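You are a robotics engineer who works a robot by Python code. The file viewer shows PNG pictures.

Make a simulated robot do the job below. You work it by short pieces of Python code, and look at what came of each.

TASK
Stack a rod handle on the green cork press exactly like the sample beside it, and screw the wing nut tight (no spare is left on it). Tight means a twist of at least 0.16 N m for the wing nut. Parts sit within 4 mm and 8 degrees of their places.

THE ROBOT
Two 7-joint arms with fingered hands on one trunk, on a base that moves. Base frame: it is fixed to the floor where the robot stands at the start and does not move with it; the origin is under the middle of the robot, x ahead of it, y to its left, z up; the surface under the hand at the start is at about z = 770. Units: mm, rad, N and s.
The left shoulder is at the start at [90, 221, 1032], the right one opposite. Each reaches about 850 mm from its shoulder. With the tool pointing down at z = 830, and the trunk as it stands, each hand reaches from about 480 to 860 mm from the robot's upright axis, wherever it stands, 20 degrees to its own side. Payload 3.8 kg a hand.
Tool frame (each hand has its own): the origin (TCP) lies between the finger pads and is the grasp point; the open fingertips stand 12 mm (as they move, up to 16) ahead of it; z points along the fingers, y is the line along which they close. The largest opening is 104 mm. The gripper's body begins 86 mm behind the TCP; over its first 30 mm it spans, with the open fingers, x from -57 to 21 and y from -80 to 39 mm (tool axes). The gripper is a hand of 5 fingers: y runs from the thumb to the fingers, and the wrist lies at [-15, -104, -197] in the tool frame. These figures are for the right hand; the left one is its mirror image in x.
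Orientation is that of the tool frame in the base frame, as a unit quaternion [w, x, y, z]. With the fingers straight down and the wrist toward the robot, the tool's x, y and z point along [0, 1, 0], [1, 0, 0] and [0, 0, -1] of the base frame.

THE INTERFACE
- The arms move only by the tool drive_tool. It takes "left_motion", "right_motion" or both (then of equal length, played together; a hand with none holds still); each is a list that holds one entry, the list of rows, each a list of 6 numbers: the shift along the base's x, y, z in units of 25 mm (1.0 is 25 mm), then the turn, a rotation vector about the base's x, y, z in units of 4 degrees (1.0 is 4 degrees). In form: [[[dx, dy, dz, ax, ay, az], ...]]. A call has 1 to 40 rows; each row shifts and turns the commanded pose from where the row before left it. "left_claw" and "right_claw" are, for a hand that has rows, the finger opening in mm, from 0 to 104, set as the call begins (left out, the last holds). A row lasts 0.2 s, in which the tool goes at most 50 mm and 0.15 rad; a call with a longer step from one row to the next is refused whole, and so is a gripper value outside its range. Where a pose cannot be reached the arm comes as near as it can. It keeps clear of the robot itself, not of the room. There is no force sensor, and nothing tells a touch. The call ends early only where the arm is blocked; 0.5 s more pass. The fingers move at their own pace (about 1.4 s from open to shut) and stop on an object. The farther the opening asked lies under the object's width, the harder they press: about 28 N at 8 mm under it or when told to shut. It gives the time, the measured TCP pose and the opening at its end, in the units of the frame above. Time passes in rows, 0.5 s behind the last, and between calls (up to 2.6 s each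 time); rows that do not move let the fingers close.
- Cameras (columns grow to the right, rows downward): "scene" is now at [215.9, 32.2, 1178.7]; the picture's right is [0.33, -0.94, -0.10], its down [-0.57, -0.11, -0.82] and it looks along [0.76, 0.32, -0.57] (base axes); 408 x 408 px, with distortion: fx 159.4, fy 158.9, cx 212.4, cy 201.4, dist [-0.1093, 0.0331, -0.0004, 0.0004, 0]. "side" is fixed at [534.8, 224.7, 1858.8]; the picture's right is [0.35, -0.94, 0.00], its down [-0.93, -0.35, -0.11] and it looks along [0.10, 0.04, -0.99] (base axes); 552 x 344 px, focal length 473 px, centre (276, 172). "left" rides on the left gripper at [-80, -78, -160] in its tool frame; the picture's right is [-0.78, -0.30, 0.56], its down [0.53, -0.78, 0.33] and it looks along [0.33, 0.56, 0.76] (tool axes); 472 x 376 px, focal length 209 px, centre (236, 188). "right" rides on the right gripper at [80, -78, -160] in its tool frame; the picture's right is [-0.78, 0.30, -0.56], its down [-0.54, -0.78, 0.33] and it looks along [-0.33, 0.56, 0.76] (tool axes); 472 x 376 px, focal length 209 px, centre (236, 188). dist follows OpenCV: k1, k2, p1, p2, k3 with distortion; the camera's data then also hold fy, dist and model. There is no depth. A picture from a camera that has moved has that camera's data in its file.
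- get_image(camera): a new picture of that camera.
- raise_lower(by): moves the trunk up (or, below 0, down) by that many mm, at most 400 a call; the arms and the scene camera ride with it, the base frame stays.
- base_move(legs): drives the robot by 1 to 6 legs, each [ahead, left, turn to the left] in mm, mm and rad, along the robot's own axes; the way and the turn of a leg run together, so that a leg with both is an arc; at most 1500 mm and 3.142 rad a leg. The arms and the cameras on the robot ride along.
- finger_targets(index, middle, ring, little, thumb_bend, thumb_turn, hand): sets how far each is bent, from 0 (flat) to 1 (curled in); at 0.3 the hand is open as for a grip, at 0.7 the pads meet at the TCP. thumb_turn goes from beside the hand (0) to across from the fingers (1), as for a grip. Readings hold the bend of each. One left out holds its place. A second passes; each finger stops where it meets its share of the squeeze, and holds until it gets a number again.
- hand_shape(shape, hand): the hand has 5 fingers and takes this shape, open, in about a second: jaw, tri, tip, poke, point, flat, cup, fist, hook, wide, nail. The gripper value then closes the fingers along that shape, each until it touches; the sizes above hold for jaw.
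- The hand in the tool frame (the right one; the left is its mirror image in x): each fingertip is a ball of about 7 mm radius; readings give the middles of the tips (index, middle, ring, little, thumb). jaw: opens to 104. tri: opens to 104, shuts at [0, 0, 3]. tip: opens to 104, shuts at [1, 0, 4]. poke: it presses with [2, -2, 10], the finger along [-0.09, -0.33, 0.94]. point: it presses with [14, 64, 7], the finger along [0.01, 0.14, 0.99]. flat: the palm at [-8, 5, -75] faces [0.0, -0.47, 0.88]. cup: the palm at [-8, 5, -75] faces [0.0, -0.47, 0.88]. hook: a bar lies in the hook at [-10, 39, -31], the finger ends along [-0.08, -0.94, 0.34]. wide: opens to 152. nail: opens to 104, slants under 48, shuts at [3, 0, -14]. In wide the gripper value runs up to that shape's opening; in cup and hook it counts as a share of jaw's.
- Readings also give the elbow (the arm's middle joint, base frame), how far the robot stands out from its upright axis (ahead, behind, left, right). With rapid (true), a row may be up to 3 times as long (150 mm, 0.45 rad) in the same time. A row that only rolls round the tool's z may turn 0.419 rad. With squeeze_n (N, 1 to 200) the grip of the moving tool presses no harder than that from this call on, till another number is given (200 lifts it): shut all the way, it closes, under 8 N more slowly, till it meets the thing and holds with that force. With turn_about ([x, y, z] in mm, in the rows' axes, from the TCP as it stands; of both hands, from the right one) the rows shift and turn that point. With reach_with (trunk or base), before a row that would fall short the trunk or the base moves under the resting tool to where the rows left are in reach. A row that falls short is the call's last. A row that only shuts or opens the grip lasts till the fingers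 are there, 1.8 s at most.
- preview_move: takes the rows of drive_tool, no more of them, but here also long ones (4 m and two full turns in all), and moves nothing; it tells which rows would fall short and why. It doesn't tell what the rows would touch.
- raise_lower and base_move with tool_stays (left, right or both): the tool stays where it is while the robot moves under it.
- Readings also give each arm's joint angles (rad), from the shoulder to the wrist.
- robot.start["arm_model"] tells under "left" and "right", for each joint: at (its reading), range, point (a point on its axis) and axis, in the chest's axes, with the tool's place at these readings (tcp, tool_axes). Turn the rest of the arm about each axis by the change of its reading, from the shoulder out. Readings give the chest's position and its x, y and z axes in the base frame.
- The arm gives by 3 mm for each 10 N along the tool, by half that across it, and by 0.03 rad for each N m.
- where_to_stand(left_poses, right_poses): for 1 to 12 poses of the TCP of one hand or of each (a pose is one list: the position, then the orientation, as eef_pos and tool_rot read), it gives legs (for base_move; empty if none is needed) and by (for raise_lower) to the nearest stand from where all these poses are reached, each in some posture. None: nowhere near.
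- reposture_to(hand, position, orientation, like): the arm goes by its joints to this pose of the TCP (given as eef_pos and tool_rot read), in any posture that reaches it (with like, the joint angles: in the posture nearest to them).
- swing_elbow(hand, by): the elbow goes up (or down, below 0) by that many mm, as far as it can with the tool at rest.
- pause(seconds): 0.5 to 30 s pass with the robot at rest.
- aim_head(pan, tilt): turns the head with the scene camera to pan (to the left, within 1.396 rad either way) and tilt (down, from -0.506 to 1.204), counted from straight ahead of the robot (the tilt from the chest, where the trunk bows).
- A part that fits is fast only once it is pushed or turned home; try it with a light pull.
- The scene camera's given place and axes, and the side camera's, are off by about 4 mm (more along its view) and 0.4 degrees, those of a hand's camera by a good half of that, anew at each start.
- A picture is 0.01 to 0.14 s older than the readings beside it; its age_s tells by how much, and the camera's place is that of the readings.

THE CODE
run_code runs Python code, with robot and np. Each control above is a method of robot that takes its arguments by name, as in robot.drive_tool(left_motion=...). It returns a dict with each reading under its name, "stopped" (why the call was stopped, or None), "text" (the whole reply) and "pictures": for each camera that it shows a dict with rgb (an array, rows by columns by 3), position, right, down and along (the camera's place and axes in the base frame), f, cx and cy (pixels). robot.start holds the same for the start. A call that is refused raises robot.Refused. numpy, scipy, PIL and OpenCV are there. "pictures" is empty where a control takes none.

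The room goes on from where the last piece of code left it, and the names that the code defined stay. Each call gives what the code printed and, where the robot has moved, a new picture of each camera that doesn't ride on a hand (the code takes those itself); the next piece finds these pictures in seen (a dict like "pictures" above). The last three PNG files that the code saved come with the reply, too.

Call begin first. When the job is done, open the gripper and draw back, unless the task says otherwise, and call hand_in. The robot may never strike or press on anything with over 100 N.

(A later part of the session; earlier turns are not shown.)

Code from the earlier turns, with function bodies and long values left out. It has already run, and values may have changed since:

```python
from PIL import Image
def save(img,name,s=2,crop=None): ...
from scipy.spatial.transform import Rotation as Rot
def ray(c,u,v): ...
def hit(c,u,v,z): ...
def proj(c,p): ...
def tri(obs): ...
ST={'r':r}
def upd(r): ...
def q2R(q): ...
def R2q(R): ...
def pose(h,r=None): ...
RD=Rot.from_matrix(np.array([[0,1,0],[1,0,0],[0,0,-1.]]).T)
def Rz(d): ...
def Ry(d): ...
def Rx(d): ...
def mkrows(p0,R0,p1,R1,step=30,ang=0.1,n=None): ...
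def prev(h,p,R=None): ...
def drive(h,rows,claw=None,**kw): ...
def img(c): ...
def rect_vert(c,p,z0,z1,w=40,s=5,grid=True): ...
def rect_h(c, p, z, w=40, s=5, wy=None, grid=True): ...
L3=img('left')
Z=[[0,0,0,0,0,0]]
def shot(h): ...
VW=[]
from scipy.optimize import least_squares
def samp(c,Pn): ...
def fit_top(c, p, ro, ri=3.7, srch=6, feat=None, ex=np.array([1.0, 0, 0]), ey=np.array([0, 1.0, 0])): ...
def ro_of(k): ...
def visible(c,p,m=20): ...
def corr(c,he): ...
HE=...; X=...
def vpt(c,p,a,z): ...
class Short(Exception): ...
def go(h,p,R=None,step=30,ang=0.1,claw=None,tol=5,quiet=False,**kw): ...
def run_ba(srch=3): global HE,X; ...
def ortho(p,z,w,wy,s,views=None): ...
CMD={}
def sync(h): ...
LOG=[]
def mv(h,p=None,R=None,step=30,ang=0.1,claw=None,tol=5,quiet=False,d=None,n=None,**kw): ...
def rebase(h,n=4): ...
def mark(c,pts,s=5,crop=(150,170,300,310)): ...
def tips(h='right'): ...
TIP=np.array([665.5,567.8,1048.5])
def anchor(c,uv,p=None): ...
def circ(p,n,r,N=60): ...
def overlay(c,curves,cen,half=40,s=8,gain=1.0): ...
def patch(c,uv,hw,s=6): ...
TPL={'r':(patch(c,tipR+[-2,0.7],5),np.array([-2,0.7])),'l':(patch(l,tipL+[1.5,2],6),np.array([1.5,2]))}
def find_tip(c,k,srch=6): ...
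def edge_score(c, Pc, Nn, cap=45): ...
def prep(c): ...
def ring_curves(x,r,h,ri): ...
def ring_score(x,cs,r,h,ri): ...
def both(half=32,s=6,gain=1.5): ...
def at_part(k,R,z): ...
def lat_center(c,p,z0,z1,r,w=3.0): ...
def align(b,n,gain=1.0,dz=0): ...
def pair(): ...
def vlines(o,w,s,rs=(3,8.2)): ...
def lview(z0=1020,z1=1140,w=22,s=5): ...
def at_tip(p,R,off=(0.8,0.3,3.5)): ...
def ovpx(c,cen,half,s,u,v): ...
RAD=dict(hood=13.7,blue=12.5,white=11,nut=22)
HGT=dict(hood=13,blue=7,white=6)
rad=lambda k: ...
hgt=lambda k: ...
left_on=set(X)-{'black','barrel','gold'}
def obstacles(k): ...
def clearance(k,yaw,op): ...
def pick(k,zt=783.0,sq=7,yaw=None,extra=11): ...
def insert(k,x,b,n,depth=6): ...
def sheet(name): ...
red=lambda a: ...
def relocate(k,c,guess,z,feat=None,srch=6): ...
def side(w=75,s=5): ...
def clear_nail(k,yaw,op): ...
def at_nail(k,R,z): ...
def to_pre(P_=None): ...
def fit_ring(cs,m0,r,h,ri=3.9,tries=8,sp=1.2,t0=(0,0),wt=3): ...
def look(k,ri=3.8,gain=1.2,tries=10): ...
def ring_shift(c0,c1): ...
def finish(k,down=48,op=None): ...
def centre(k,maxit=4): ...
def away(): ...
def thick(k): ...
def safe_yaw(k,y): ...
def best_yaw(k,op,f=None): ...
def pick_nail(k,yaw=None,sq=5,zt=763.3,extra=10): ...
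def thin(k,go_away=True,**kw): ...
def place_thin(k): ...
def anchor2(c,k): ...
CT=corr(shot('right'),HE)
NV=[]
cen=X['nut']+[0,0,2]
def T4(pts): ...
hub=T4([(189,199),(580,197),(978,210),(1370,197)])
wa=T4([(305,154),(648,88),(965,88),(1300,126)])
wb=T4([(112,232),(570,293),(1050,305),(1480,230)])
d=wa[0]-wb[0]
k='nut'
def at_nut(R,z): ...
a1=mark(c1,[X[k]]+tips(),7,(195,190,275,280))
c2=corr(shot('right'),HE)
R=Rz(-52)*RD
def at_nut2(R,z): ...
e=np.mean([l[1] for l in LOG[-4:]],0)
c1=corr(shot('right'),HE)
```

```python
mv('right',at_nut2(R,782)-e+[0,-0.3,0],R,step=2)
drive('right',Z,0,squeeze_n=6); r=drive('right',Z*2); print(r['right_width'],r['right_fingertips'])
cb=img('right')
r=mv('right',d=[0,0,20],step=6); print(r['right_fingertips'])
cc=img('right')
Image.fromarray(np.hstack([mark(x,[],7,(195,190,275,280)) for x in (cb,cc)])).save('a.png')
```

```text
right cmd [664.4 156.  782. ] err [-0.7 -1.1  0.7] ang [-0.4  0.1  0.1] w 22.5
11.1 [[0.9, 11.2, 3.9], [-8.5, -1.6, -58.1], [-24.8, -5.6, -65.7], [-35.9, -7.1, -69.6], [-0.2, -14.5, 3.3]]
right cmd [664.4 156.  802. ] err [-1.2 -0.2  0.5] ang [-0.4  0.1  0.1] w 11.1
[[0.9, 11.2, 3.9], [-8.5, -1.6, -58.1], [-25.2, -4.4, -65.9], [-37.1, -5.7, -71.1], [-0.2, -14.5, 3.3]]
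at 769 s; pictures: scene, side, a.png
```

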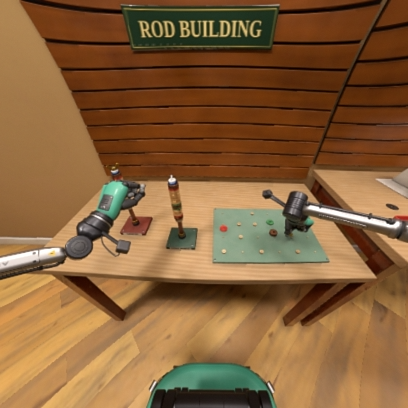

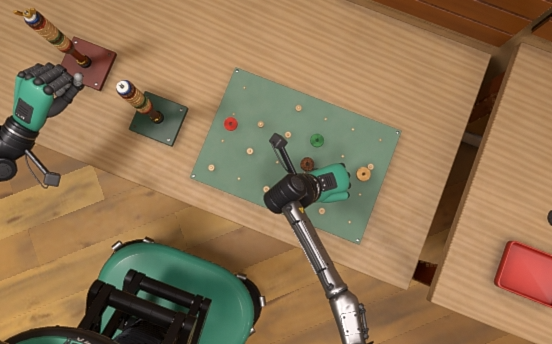

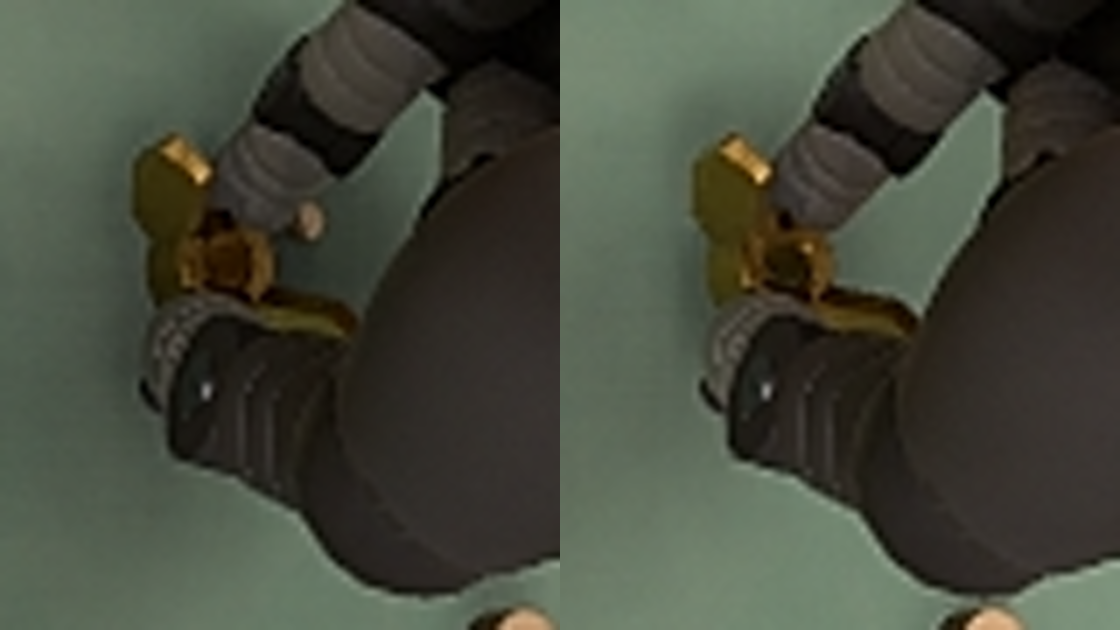

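```python
R=Rz(10)*RD
mv('right',[630,172,802],R,step=10,ang=0.08)
mv('right',[630,172,788],R,step=5); e=np.mean([l[1] for l in LOG[-3:]],0)
mv('right',[630,172,782-e[2]],R,step=1.5)
drive('right',Z,26)
mv('right',d=[0,0,40],step=8)
upd(robot.hand_shape(shape='tri',hand='right')); drive('right',Z,24)
NV=[corr(shot('right'),HE)]
mv('right',[630,172,815],Rz(-25)*RD,quiet=True); NV.append(corr(shot('right'),HE))
mv('right',[630,172,810],Rz(20)*RD,quiet=True); NV.append(corr(shot('right'),HE))
Image.fromarray(np.hstack([rect_h(c,[630,172],781,26,9) for c in NV])).save('a.png')
Image.fromarray(np.hstack([rect_h(c,[630,172],789.5,26,9) for c in NV])).save('b.png')
```

```text
right cmd [630. 172. 802.] err [-0.6 -0.1  0.4] ang [-0.1 -0.2  0.3] w 11.1
right cmd [630. 172. 788.] err [-0.8 -1.3 -0.2] ang [ 0.2 -0.1  0.1] w 11.1
right cmd [630.  172.  781.8] err [ 0.6 -0.7  1.5] ang [ 0.2 -0.1  0.1] w 11.1
right cmd [630.  172.  821.8] err [-1.  -1.3 -0.2] ang [ 0.2 -0.1  0.1] w 26.9
at 784 s; pictures: scene, side, a.png, b.png
```

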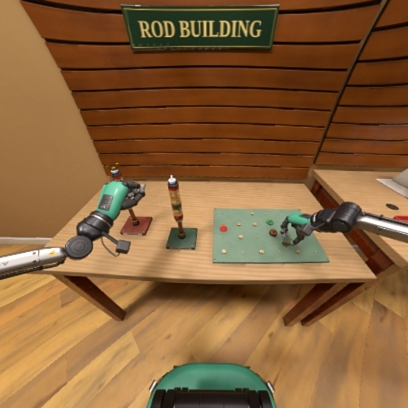

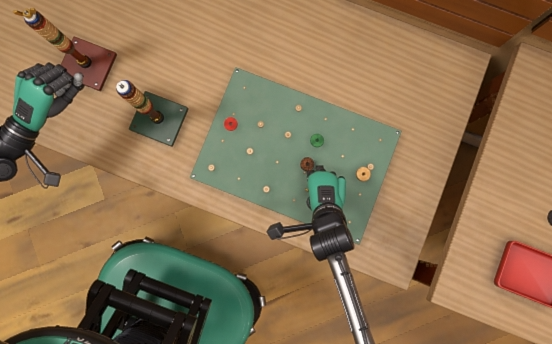

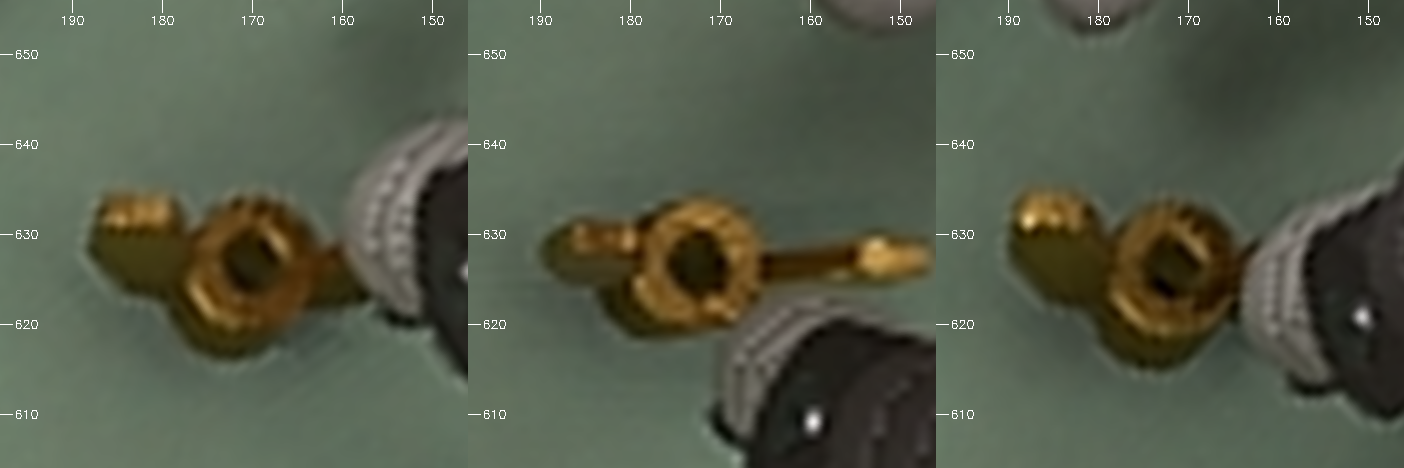

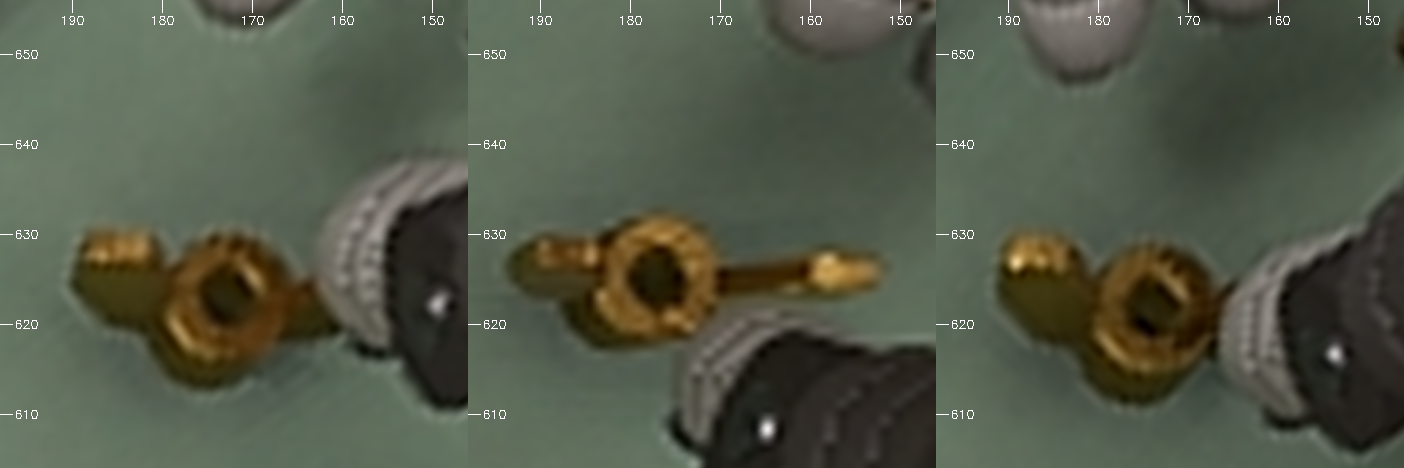

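```python
X['nut']=np.array([626.9,171.2,780.5]); R=Rz(-4)*RD
mv('right',at_nut(R,808),R,quiet=True)
mv('right',at_nut(R,797),R,quiet=True,step=6)
e=np.mean([l[1] for l in LOG[-4:]],0); print(e)
mv('right',at_nut(R,782.2)-e,R,step=3)
ca=img('right')
drive('right',Z,0,squeeze_n=7); r=drive('right',Z*2); print(r['right_width'],r['right_fingertips'])
cb=img('right')
r=mv('right',d=[0,0,20],step=6); r=drive('right',Z*4); print(r['right_fingertips'])
cc=img('right')
Image.fromarray(np.hstack([mark(x,[],6,(200,195,275,275)) for x in (ca,cb,cc)])).save('a.png')
```

```text
[-0.74797375 -0.66697568  0.4       ]
right cmd [626.4 171.9 781.8] err [-1.4 -2.3  0.7] ang [-0.2  0.   0.1] w 24.6
6.2 [[8.8, 10.4, 3.7], [-8.8, 7.9, 3.8], [-25.0, -7.2, -60.1], [-34.6, -7.9, -66.5], [-0.3, -14.2, 3.3]]
right cmd [626.4 171.9 801.8] err [-1.1 -1.   0.9] ang [-0.1  0.1 -0.1] w 5.5
[[8.9, 9.6, 4.7], [-9.2, 7.6, 2.9], [-24.1, -4.9, -65.0], [-37.3, -4.8, -70.1], [0.1, -12.6, 2.7]]
at 792 s; pictures: scene, side, a.png
```

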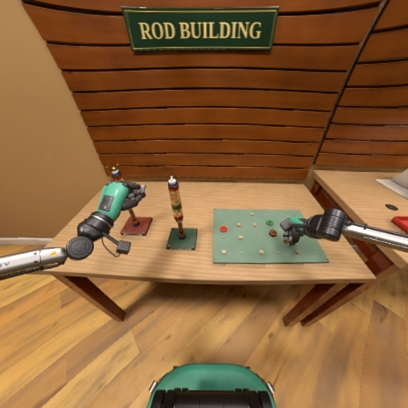

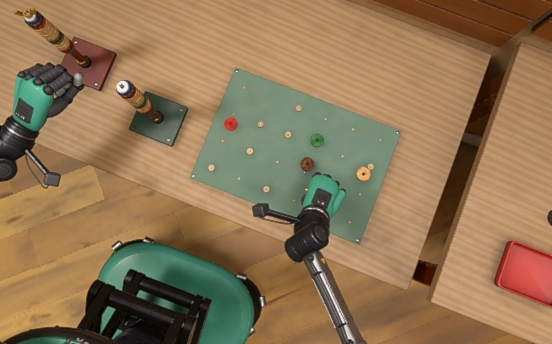

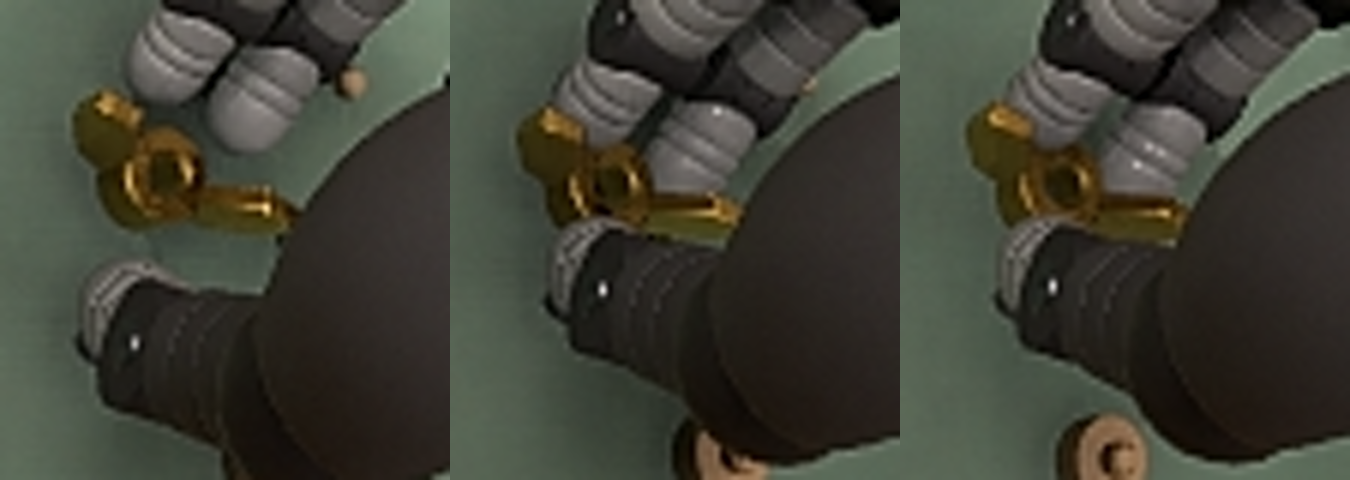

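```python
left_on.discard('nut')
mv('right',d=[0,0,80],step=15,quiet=True)
to_pre(np.array([666,568,1092.])); print(ST['r']['text'].split('right_joint')[1][:200])
cA,lA=pair(); p,R=CMD['right']; cenN=p-[0,0,14]
Image.fromarray(np.hstack([overlay(cA,[TIP],cenN,30,12,1.2),overlay(lA,[TIP],cenN-[0,0,5],30,12,1.5)])).save('a.png')
def rollrows(deg,n=None):
    n=n or int(np.ceil(abs(deg)/8)); return [[0,0,0,0,0,deg/n/4]]*n
for dg in (-180,60):
    print(robot.preview_move(right_motion=[[[0,0,-1.2,0,0,0]]+rollrows(dg)])['text'])
```

```text
angles: [1.967, 0.164, -1.401, 1.173, 1.702, -1.197, 0.0]
right_elbow: [446.3, 208.8, 1193.6]
right joints allow a turn about the tool's z of: [1.745, -0.698]
trunk travel left (down, up): [-204.0, 2
0.89 0.96 [1.4 0.3 0.8] [-1.1 -3.  -0.1]
right hand would fall short: row 16, 17, 18, 19, 20, 21, 22, 23, 24 (row 16: joint 2 at its end (1 is at the shoulder); short by 1.0 mm and 0.087 rad; no clear posture reaches the last pose from here; it does with the base 141.0 mm ahead and 141.0 to the left; with reach_with the robot looks for a place from which the rows are in reach)
right fingertips at the last pose, as now bent (base frame): [[668.0, 553.0, 1058.0], [653.0, 563.0, 1058.0], [646.0, 582.0, 1127.0], [636.0, 589.0, 1132.0], [672.0, 577.0, 1059.0]]
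right hand would fall short: row 9 (row 9: the arm is stretched; short by 1.0 mm and 0.122 rad; no clear posture reaches the last pose from here; it does with the base 100.0 mm ahead and 0.0 to the left; it does with the tool turned by [0.506, -0.14, 0.0] rad about the base axes; with reach_with the robot looks for a place from which the rows are in reach)
right fingertips at the last pose, as now bent (base frame): [[652.0, 570.0, 1058.0], [669.0, 577.0, 1058.0], [689.0, 575.0, 1127.0], [700.0, 580.0, 1132.0], [672.0, 555.0, 1059.0]]
at 799 s; pictures: scene, side, a.png
```

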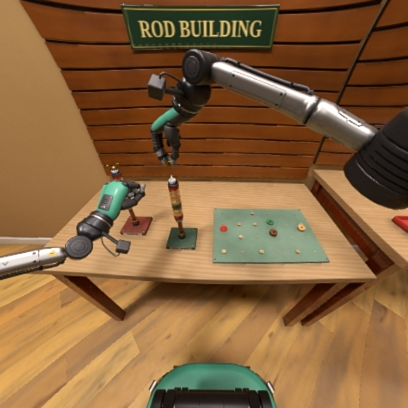

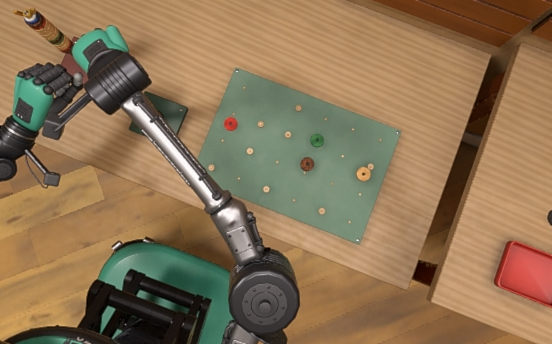

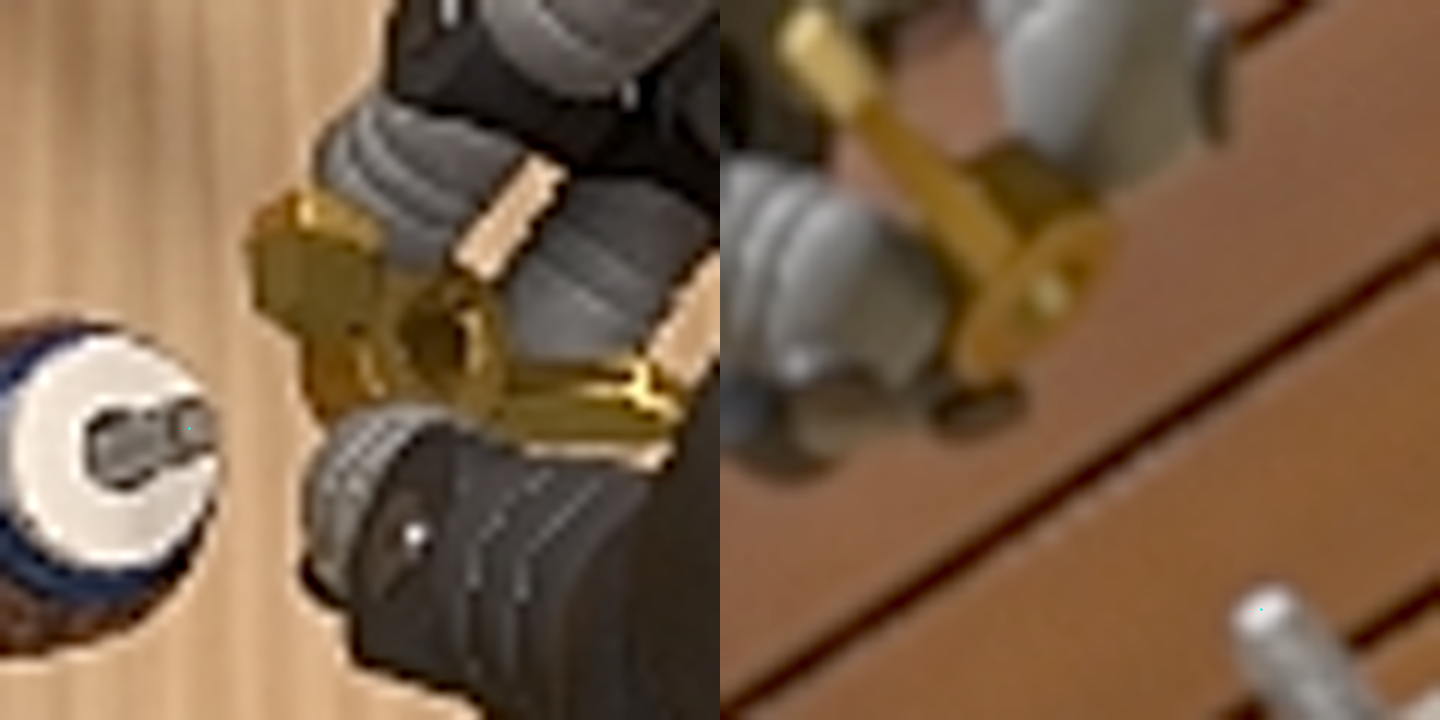

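```python
WING=np.array([(7,1.5),(12,5),(18.5,14),(19,19.5),(13,19.5),(7,10.5)])
def nutpts(x):
    b=np.array(x[:3]); n=np.array([x[3]/57.3,x[4]/57.3,1.]); n/=np.linalg.norm(n)
    w=np.array([np.cos(np.radians(x[5])),np.sin(np.radians(x[5])),0]); w-=n*(w@n); w/=np.linalg.norm(w)
    return b,n,w
def nutcurves(x):
    b,n,w=nutpts(x); cur=[circ(b,n,7,24),circ(b+10.5*n,n,7,24),circ(b,n,3.2,8),circ(b+10.5*n,n,3.2,8)]
    for s in (1,-1):
        for (r0,z0),(r1,z1) in zip(WING[:-1],WING[1:]):
            t=np.linspace(0,1,5)[:,None]; cur.append(b+s*w*(r0+(r1-r0)*t)+n*(z0+(z1-z0)*t))
    return cur
def fitnut(obs,x0):
    def res(x):
        b,n,w=nutpts(x); F=dict(b=b,t=b+10.5*n,A=b+19.3*n+16.2*w,B=b+19.3*n-16.2*w)
        return np.r_[np.concatenate([(proj(c,F[k])-uv)*wt for c,k,uv,wt in obs]),x[3:5]/15]
    o=least_squares(res,x0); return o.x,o.fun
oR=lambda u,v:ovpx(cA,cenN,30,12,u,v); oL=lambda u,v:ovpx(lA,cenN-[0,0,5],30,12,u-720,v)
obs=[(cA,'t',oR(440,335),1),(cA,'A',oR(315,208),.7),(cA,'B',oR(668,400),.3),(lA,'b',oL(1037,298),1),(lA,'A',oL(812,38),.5)]
xn,f=fitnut(obs,np.r_[p-[0,0,12],0,0,150]); print(xn.round(1),f.round(1),xn[:3]-TIP)
Image.fromarray(np.hstack([overlay(cA,nutcurves(xn),cenN,30,12,1.2),overlay(lA,nutcurves(xn),cenN-[0,0,5],30,12,1.5)])).save('a.png')
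```

```text
[ 665.5  567.7 1080.    -1.2    1.1  152.5] [-0.2 -0.1  0.1  0.1  0.1  0.  -0.2 -0.2  0.2  0.3 -0.1  0.1] [-0.01281074 -0.1384948  31.51473382]
at 799 s; pictures: a.png
```

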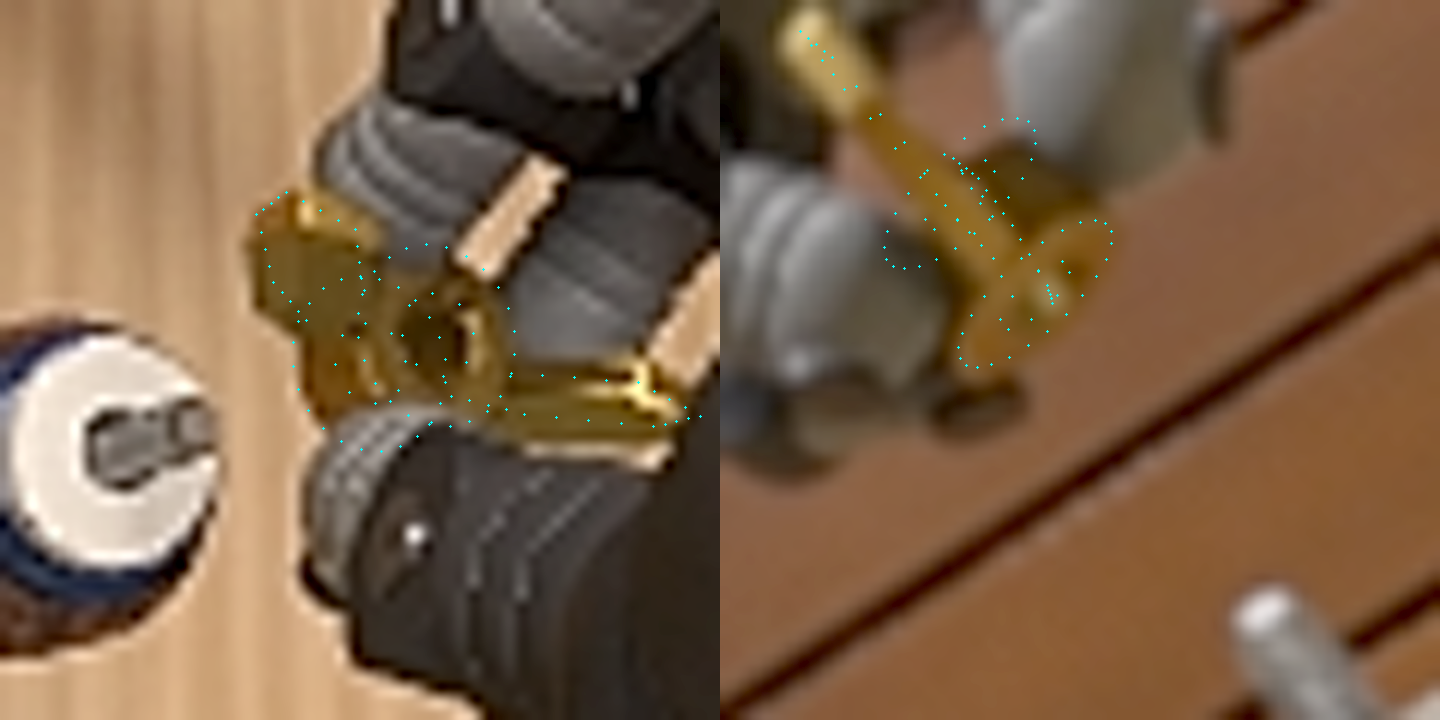

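```python
# camera in the tool frame
cp=np.mean([c['tR'].inv().apply(c['position']-c['tp']) for c in VW],0)
ax=[np.mean([c['tR'].inv().apply(c[k]) for c in VW],0) for k in ('right','down','along')]
CTOOL=corr(dict(position=cp,right=ax[0],down=ax[1],along=ax[2],f=209.1,cx=236.,cy=188.),HE)
NT=hit(CTOOL,*oR(440,335),1.5); print('nut in tool',NT)
LS2=lA['position']-img('left')['position']
def lrect(z0=1015,z1=1085,w=28,s=6):
    l=dict(img('left')); l['position']=l['position']+LS2
    return rect_vert(l,TIP,z0,z1,w,s)
mv('right',d=[0,0.1,-28],step=6,squeeze_n=10,claw=0); o=[lrect()]
for i in range(3):
    r=mv('right',d=[0,0,-2.5],step=1); o.append(lrect())
Image.fromarray(np.hstack(o)).save('a.png')
```

```text
nut in tool [1.41844108 0.46313352 1.5       ]
right cmd [ 666.   568.1 1064. ] err [-1.1 -3.8  0.2] ang [-0.  -0.1 -0. ] w 6.8
right cmd [ 666.   568.1 1061.5] err [-0.8 -1.4  0.1] ang [-0.  -0.1 -0. ] w 6.8
right cmd [ 666.   568.1 1059. ] err [-2.  -0.9  0.6] ang [-0.  -0.1 -0. ] w 6.8
right cmd [ 666.   568.1 1056.5] err [-1.2 -2.1  2. ] ang [ 0.1 -0.1 -0. ] w 6.7
at 803 s; pictures: scene, side, a.png
```

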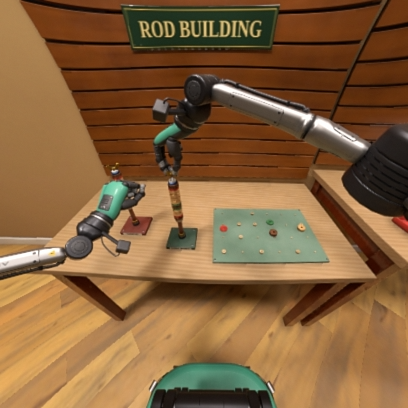

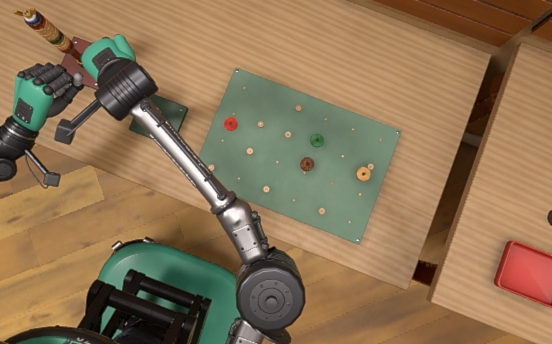

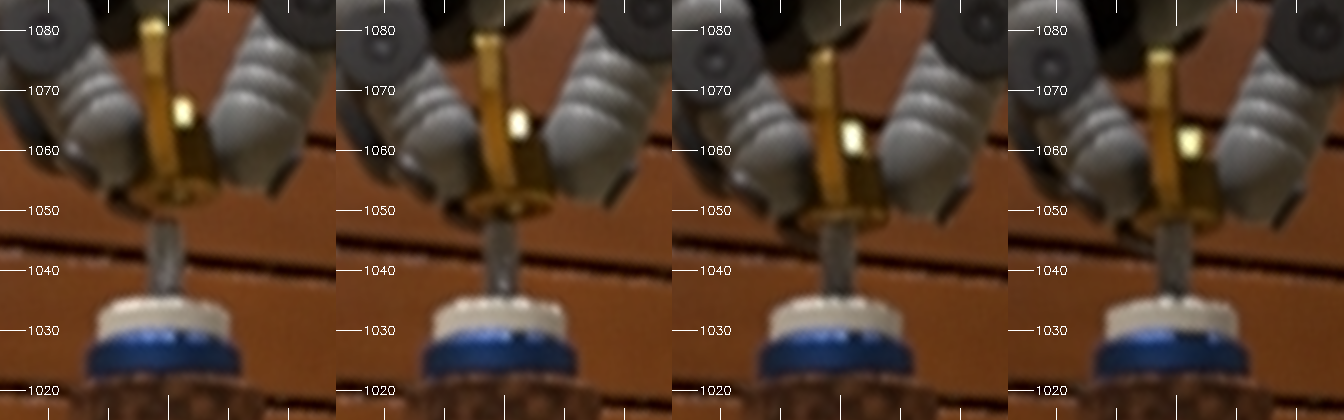

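```python
NT=np.array([0.8,0.2,0.])
def turn(deg,dz=0,stepdeg=6,**kw):
    p,R=CMD['right']; c0=p+R.apply(NT); n=int(np.ceil(abs(deg)/stepdeg)); rows=[]; pp=p
    for i in range(1,n+1):
        Ri=Rz(deg*i/n)*R; pi=c0+[0,0,dz*i/n]-Ri.apply(NT)
        rows.append([float(v) for v in np.r_[(pi-pp)/25,0,0,deg/n/4]]); pp=pi
    r=drive('right',rows,**kw); CMD['right']=(pp,Ri)
    p1,R1=pose('right'); rv=np.degrees((R1*Ri.inv()).as_rotvec()); LOG.append(('right',p1-pp,rv))
    print('turn',deg,'cmd',pp.round(1),'err',(p1-pp).round(1),rv.round(2),'w',r['right_width'])
    if r.get('stopped') or np.linalg.norm(rv)>4: print(r['text']); raise Short('turn')
    return r
mv('right',d=[0.2,0.5,0.5])
o=[lrect()]
for i in range(3):
    turn(-31,dz=-0.2); o.append(lrect())
Image.fromarray(np.hstack(o)).save('a.png')
c=corr(shot('right'),HE); Image.fromarray(overlay(c,[],CMD['right'][0],30,10,1.3)).save('b.png')
```

```text
right cmd [ 666.2  568.6 1057. ] err [-1.3 -2.6  1.4] ang [ 0.1 -0.1 -0. ] w 7.1
turn -31 cmd [ 665.8  568.4 1056.8] err [-1.4 -2.4  1.2] [-0.13 -0.45 -0.08] w 5.3
turn -31 cmd [ 665.4  568.4 1056.6] err [-1.3 -2.1  1.1] [-0.24  0.09  0.06] w 5.3
turn -31 cmd [ 665.   568.6 1056.4] err [-1.  -2.3  1.6] [-0.16  0.05 -0.03] w 5.6
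at 808 s; pictures: scene, side, a.png, b.png
```

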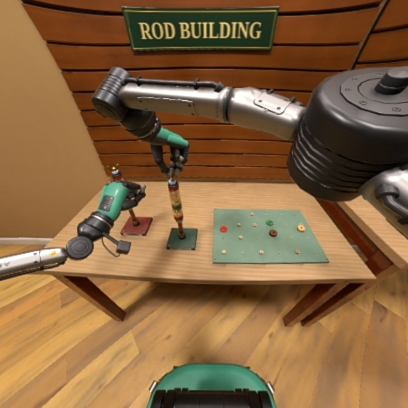

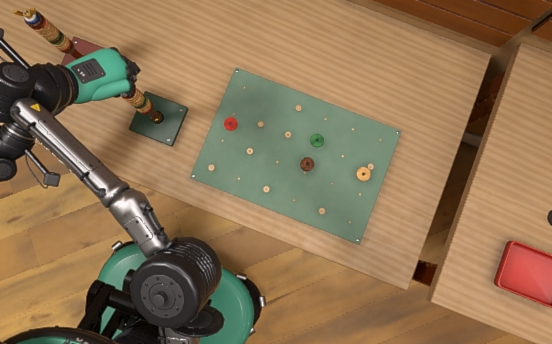

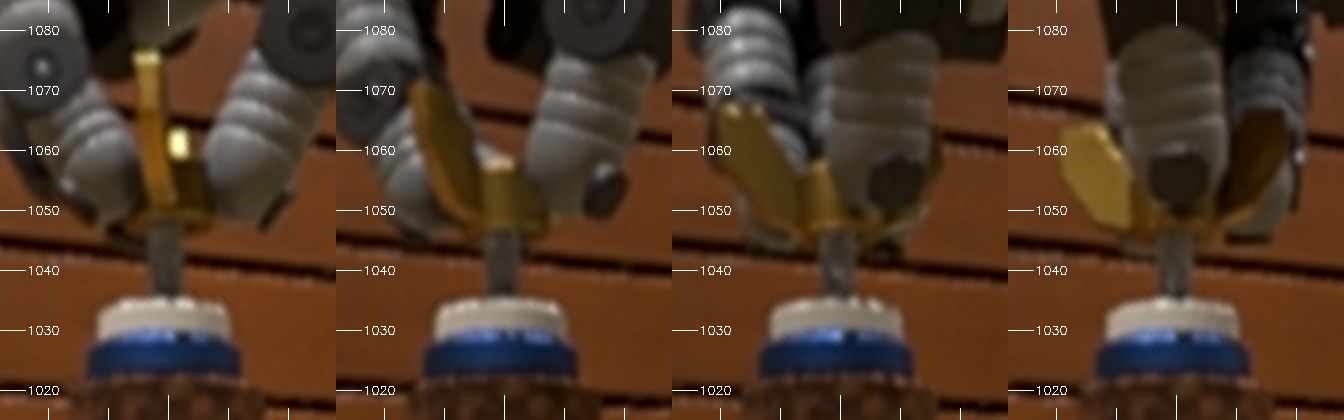

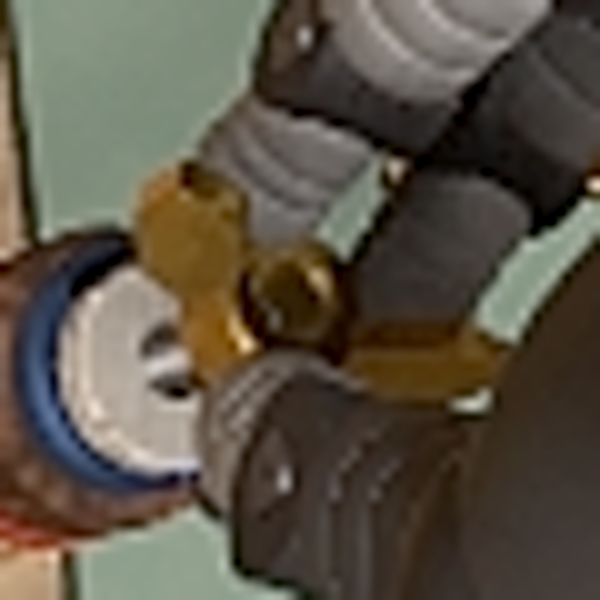

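```python
o=[lrect(1025,1075,24,8)]
for dz in (2,1.5,1.5):
    mv('right',d=[0,0,dz],step=1); o.append(lrect(1025,1075,24,8))
mv('right',d=[0,0,-3.8],step=1)
Image.fromarray(np.hstack(o)).save('a.png')
```

```text
right cmd [ 665.   568.6 1058.4] err [-0.9 -1.2  1.3] ang [-0.1  0.2  0.1] w 5.6
right cmd [ 665.   568.6 1059.9] err [-1.5 -1.8 -0.2] ang [-0.1  0.2  0.1] w 7.6
right cmd [ 665.   568.6 1061.4] err [-0.9 -2.3  1. ] ang [-0.1  0.2  0.1] w 6.4
right cmd [ 665.   568.6 1057.6] err [-0.6 -2.3  0.5] ang [-0.1  0.2  0.1] w 6.4
at 811 s; pictures: scene, side, a.png
```

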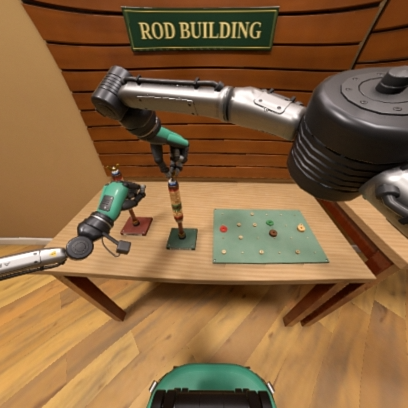

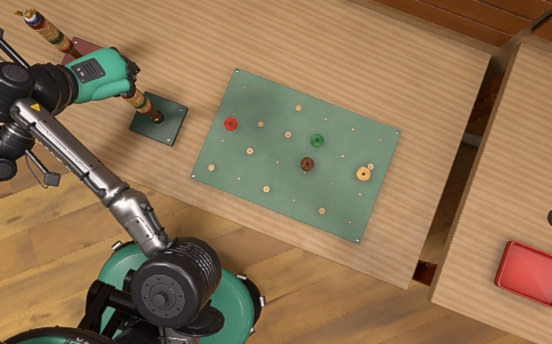

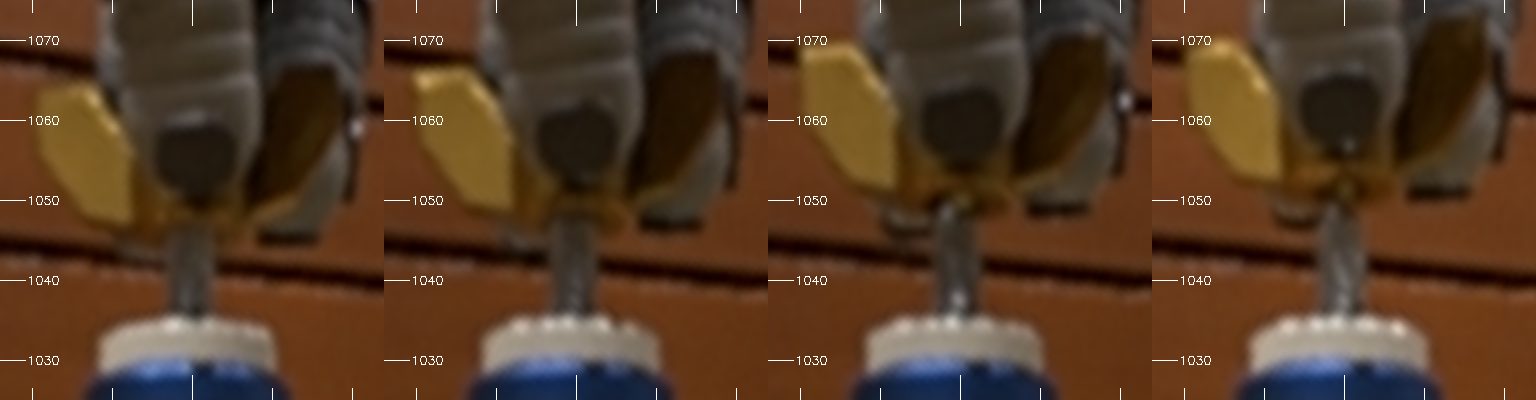

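```python
o=[lrect(1025,1075,24,8)]
for dz in (-1.5,-1.5,-1.5):
    mv('right',d=[0,0,dz],step=1); o.append(lrect(1025,1075,24,8))
Image.fromarray(np.hstack(o)).save('a.png')
```

```text
right cmd [ 665.   568.6 1056.1] err [-2.2 -1.1  1.4] ang [-0.1  0.2  0.1] w 6.4
right cmd [ 665.   568.6 1054.6] err [-1.3 -1.8  1.2] ang [-0.1  0.1  0.2] w 6.4
right cmd [ 665.   568.6 1053.1] err [-2.1  0.1  0.3] ang [-0.   0.3 -0. ] w 6.4
at 813 s; pictures: scene, side, a.png
```

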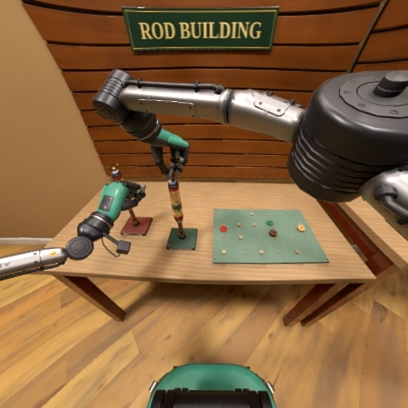

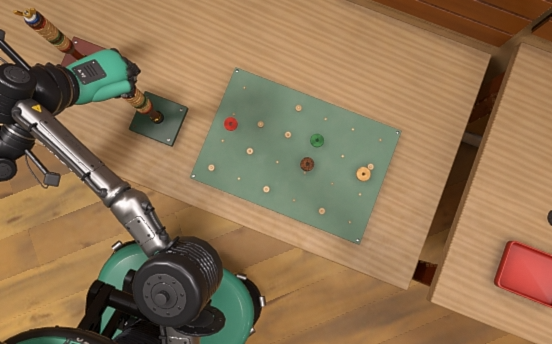

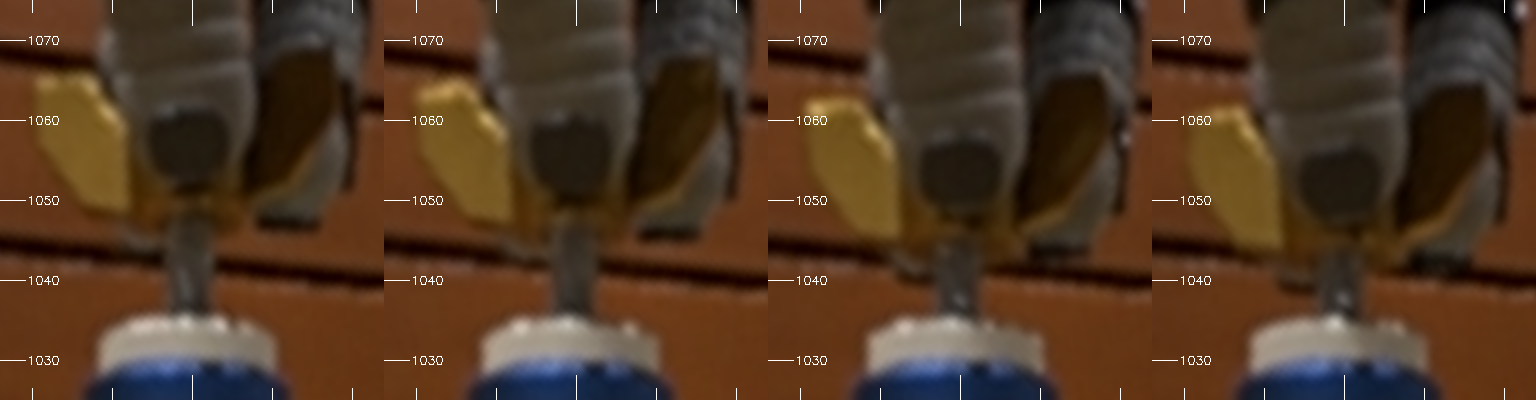

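```python
o=[lrect(1025,1075,24,8)]
for dz in (-1.5,-1.5,-1.5):
    mv('right',d=[0,0,dz],step=1); o.append(lrect(1025,1075,24,8))
Image.fromarray(np.hstack(o)).save('a.png')
```

```text
right cmd [ 665.   568.6 1051.6] err [-2.1 -0.5  0.9] ang [-0.   0.3 -0. ] w 6.4
right cmd [ 665.   568.6 1050.1] err [-1.1 -2.3  1.4] ang [-0.   0.3 -0. ] w 6.3
right cmd [ 665.   568.6 1048.6] err [-1.1 -2.3  2.6] ang [-0.1  0.1 -0. ] w 6.4
at 815 s; pictures: scene, side, a.png
```

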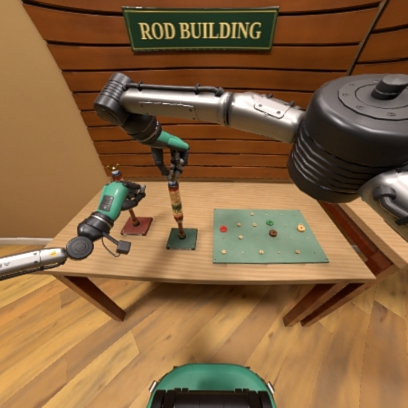

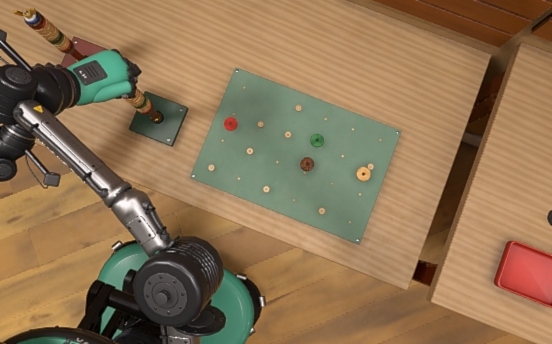

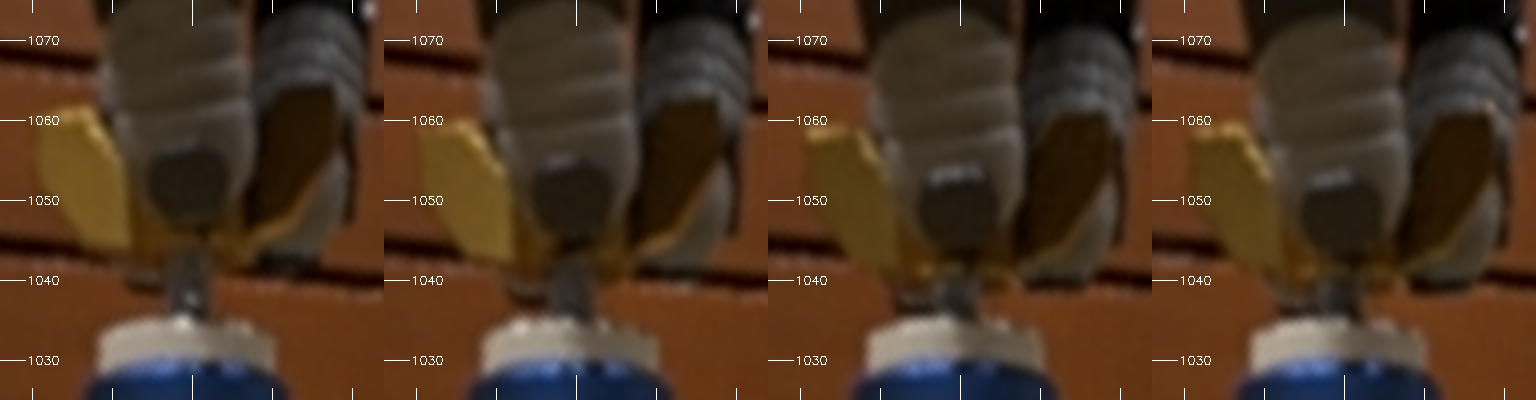

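```python
mv('right',d=[0,0,1.0],step=1)
turn(123); o=[lrect(1025,1075,24,8)]
mv('right',d=[0,0,-1.0],step=1)
turn(-60,dz=-0.3); o.append(lrect(1025,1075,24,8))
turn(-63,dz=-0.3); o.append(lrect(1025,1075,24,8))
mv('right',d=[0,0,4],step=1); o.append(lrect(1025,1075,24,8))
mv('right',d=[0,0,-3],step=1)
Image.fromarray(np.hstack(o)).save('a.png')
```

```text
right cmd [ 665.   568.6 1049.6] err [-1.1 -2.4  1.8] ang [-0.1  0.1 -0. ] w 6.4
turn 123 cmd [ 666.4  569.  1049.6] err [14.6 -4.   2.4] [ 1.6   0.   -3.09] w 5.1
right cmd [ 666.4  569.  1048.6] err [14.6 -4.1  3.4] ang [ 1.5  0.1 -3.1] w 5.1
t: 820.5
left_eef_pos: [675.2, 674.5, 985.6]
left_tool_rot: [0.423, 0.671, 0.514, 0.325]
left_width: 96.1
left_shape: fist
left_bend: [1.0, 1.0, 1.0, 1.0, 0.86, 0.85]
left_fingertips: [[-6.5, -5.1, -58.4], [9.3, -7.1, -57.5], [25.2, -8.4, -63.0], [36.9, -10.2, -67.0], [-20.0, 18.1, -20.1]]
left_joint angles: [1.805, 1.382, -2.11, 2.18, -1.023, -0.827, 2.372]
left_elbow: [239.2, 953.7, 1111.7]
right_eef_pos: [681.0, 564.9, 1052.0]
right_tool_rot: [-0.001, 0.027, 1.0, 0.013]
right_width: 5.1
right_shape: tri
right_bend: [0.69, 0.72, 1.0, 1.0, 0.75, 0.88]
right_fingertips: [[4.8, 7.3, 4.3], [-8.9, 1.0, 0.6], [-24.8, -4.2, -64.8], [-37.3, -4.8, -70.1], [26.7, -1.1, -3.3]]
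right_joint angles: [1.82, 0.049, -1.248, 0.883, 1.841, -1.34, -0.675]
right_elbow: [450.5, 245.3, 1156.1]
right joints allow a turn about the tool's z of: [2.443, -0.349]
trunk travel left (down, up): [-204.0, 252.0]
robot x, y, heading: [105.9, 450.4, 0.002]
stands out: [644.0, 378.0, 575.0, 329.0]
chest position: [124.4, 452.1, 1129.0]
chest axes: [[0.9848, 0.0014, -0.1735], [-0.0016, 1.0, -0.0006], [0.1735, 0.0008, 0.9848]]
head pan, tilt: [-0.002, 0.501]
Traceback (most recent call last):
  File "code94", line 4, in <module>
    mv('right',d=[0,0,-1.0],step=1)
    ~~^^^^^^^^^^^^^^^^^^^^^^^^^^^^^
  File "code18", line 20, in mv
    print(r['text']); sync(h); raise Short('fell short')
                               ^^^^^^^^^^^^^^^^^^^^^^^^^
Short: fell short
at 821 s; pictures: scene, side
```

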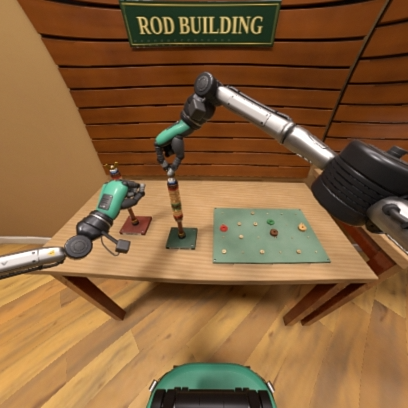

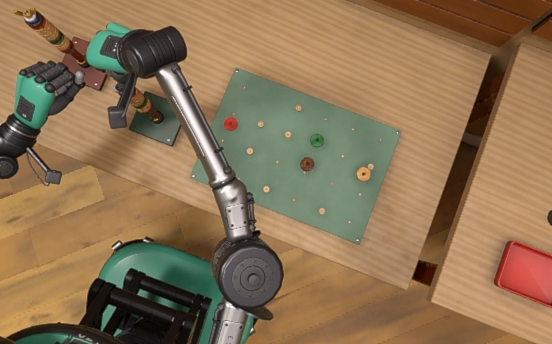

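```python
c=corr(shot('right'),HE); l=img('left')
Image.fromarray(np.hstack([overlay(c,[TIP],TIP,45,8,1.3),overlay(l,[],TIP,45,8,1.5)])).save('a.png')
Image.fromarray(np.hstack([o[0],lrect(1025,1075,24,8)])).save('b.png')
```

```text
at 821 s; pictures: a.png, b.png
```

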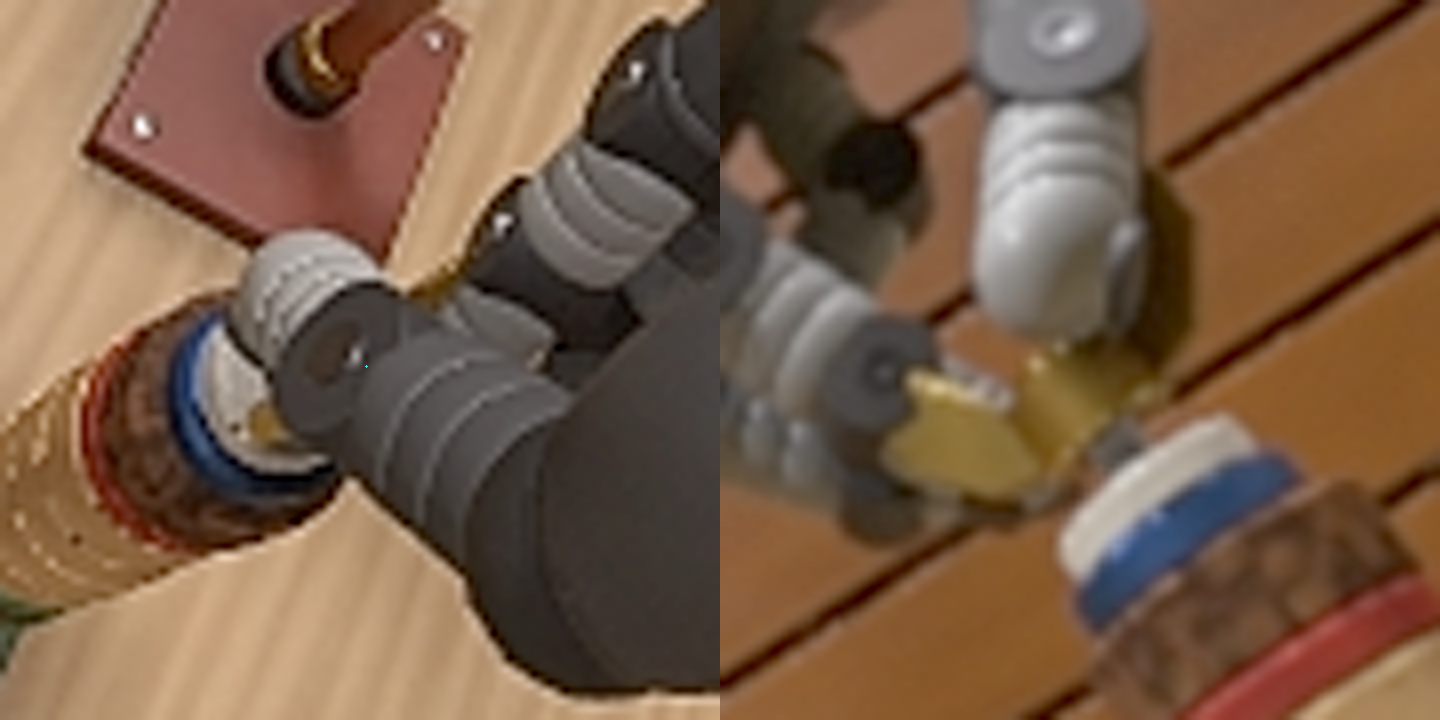

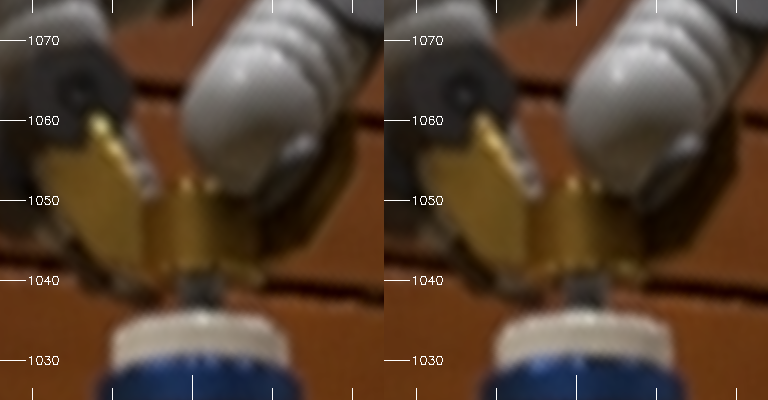

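```python
# restore the true aim in my bookkeeping
p,R=CMD['right']; CMD['right']=(p-LOG[-1][1],Rot.from_rotvec(-np.radians(LOG[-1][2]))*R); print(CMD['right'][0])
def st(r): print(r['right_eef_pos'],r['chest position'],r['left_eef_pos'],np.array(r['right_fingertips'])[[0,1,4]].tolist(),r['stopped'])
p,R=CMD['right']
r=mv('right',p+[7,-1,1],Rot.from_rotvec(np.radians([0.7,0,-1.5]))*R,step=3,tol=30,n=3); st(r)
```

```text
[ 666.40717968  568.97320508 1048.6       ]
right cmd [ 673.4  568.  1049.6] err [ 7.7 -3.2  2.3] ang [ 1.3  0.2 -2.1] w 5.1
[681.1, 564.8, 1051.9] [122.2, 449.1, 1130.1] [672.9, 675.4, 987.9] [[4.8, 7.3, 4.3], [-8.9, 1.0, 0.6], [26.7, -1.1, -3.3]] None
at 822 s; pictures: scene, side
```

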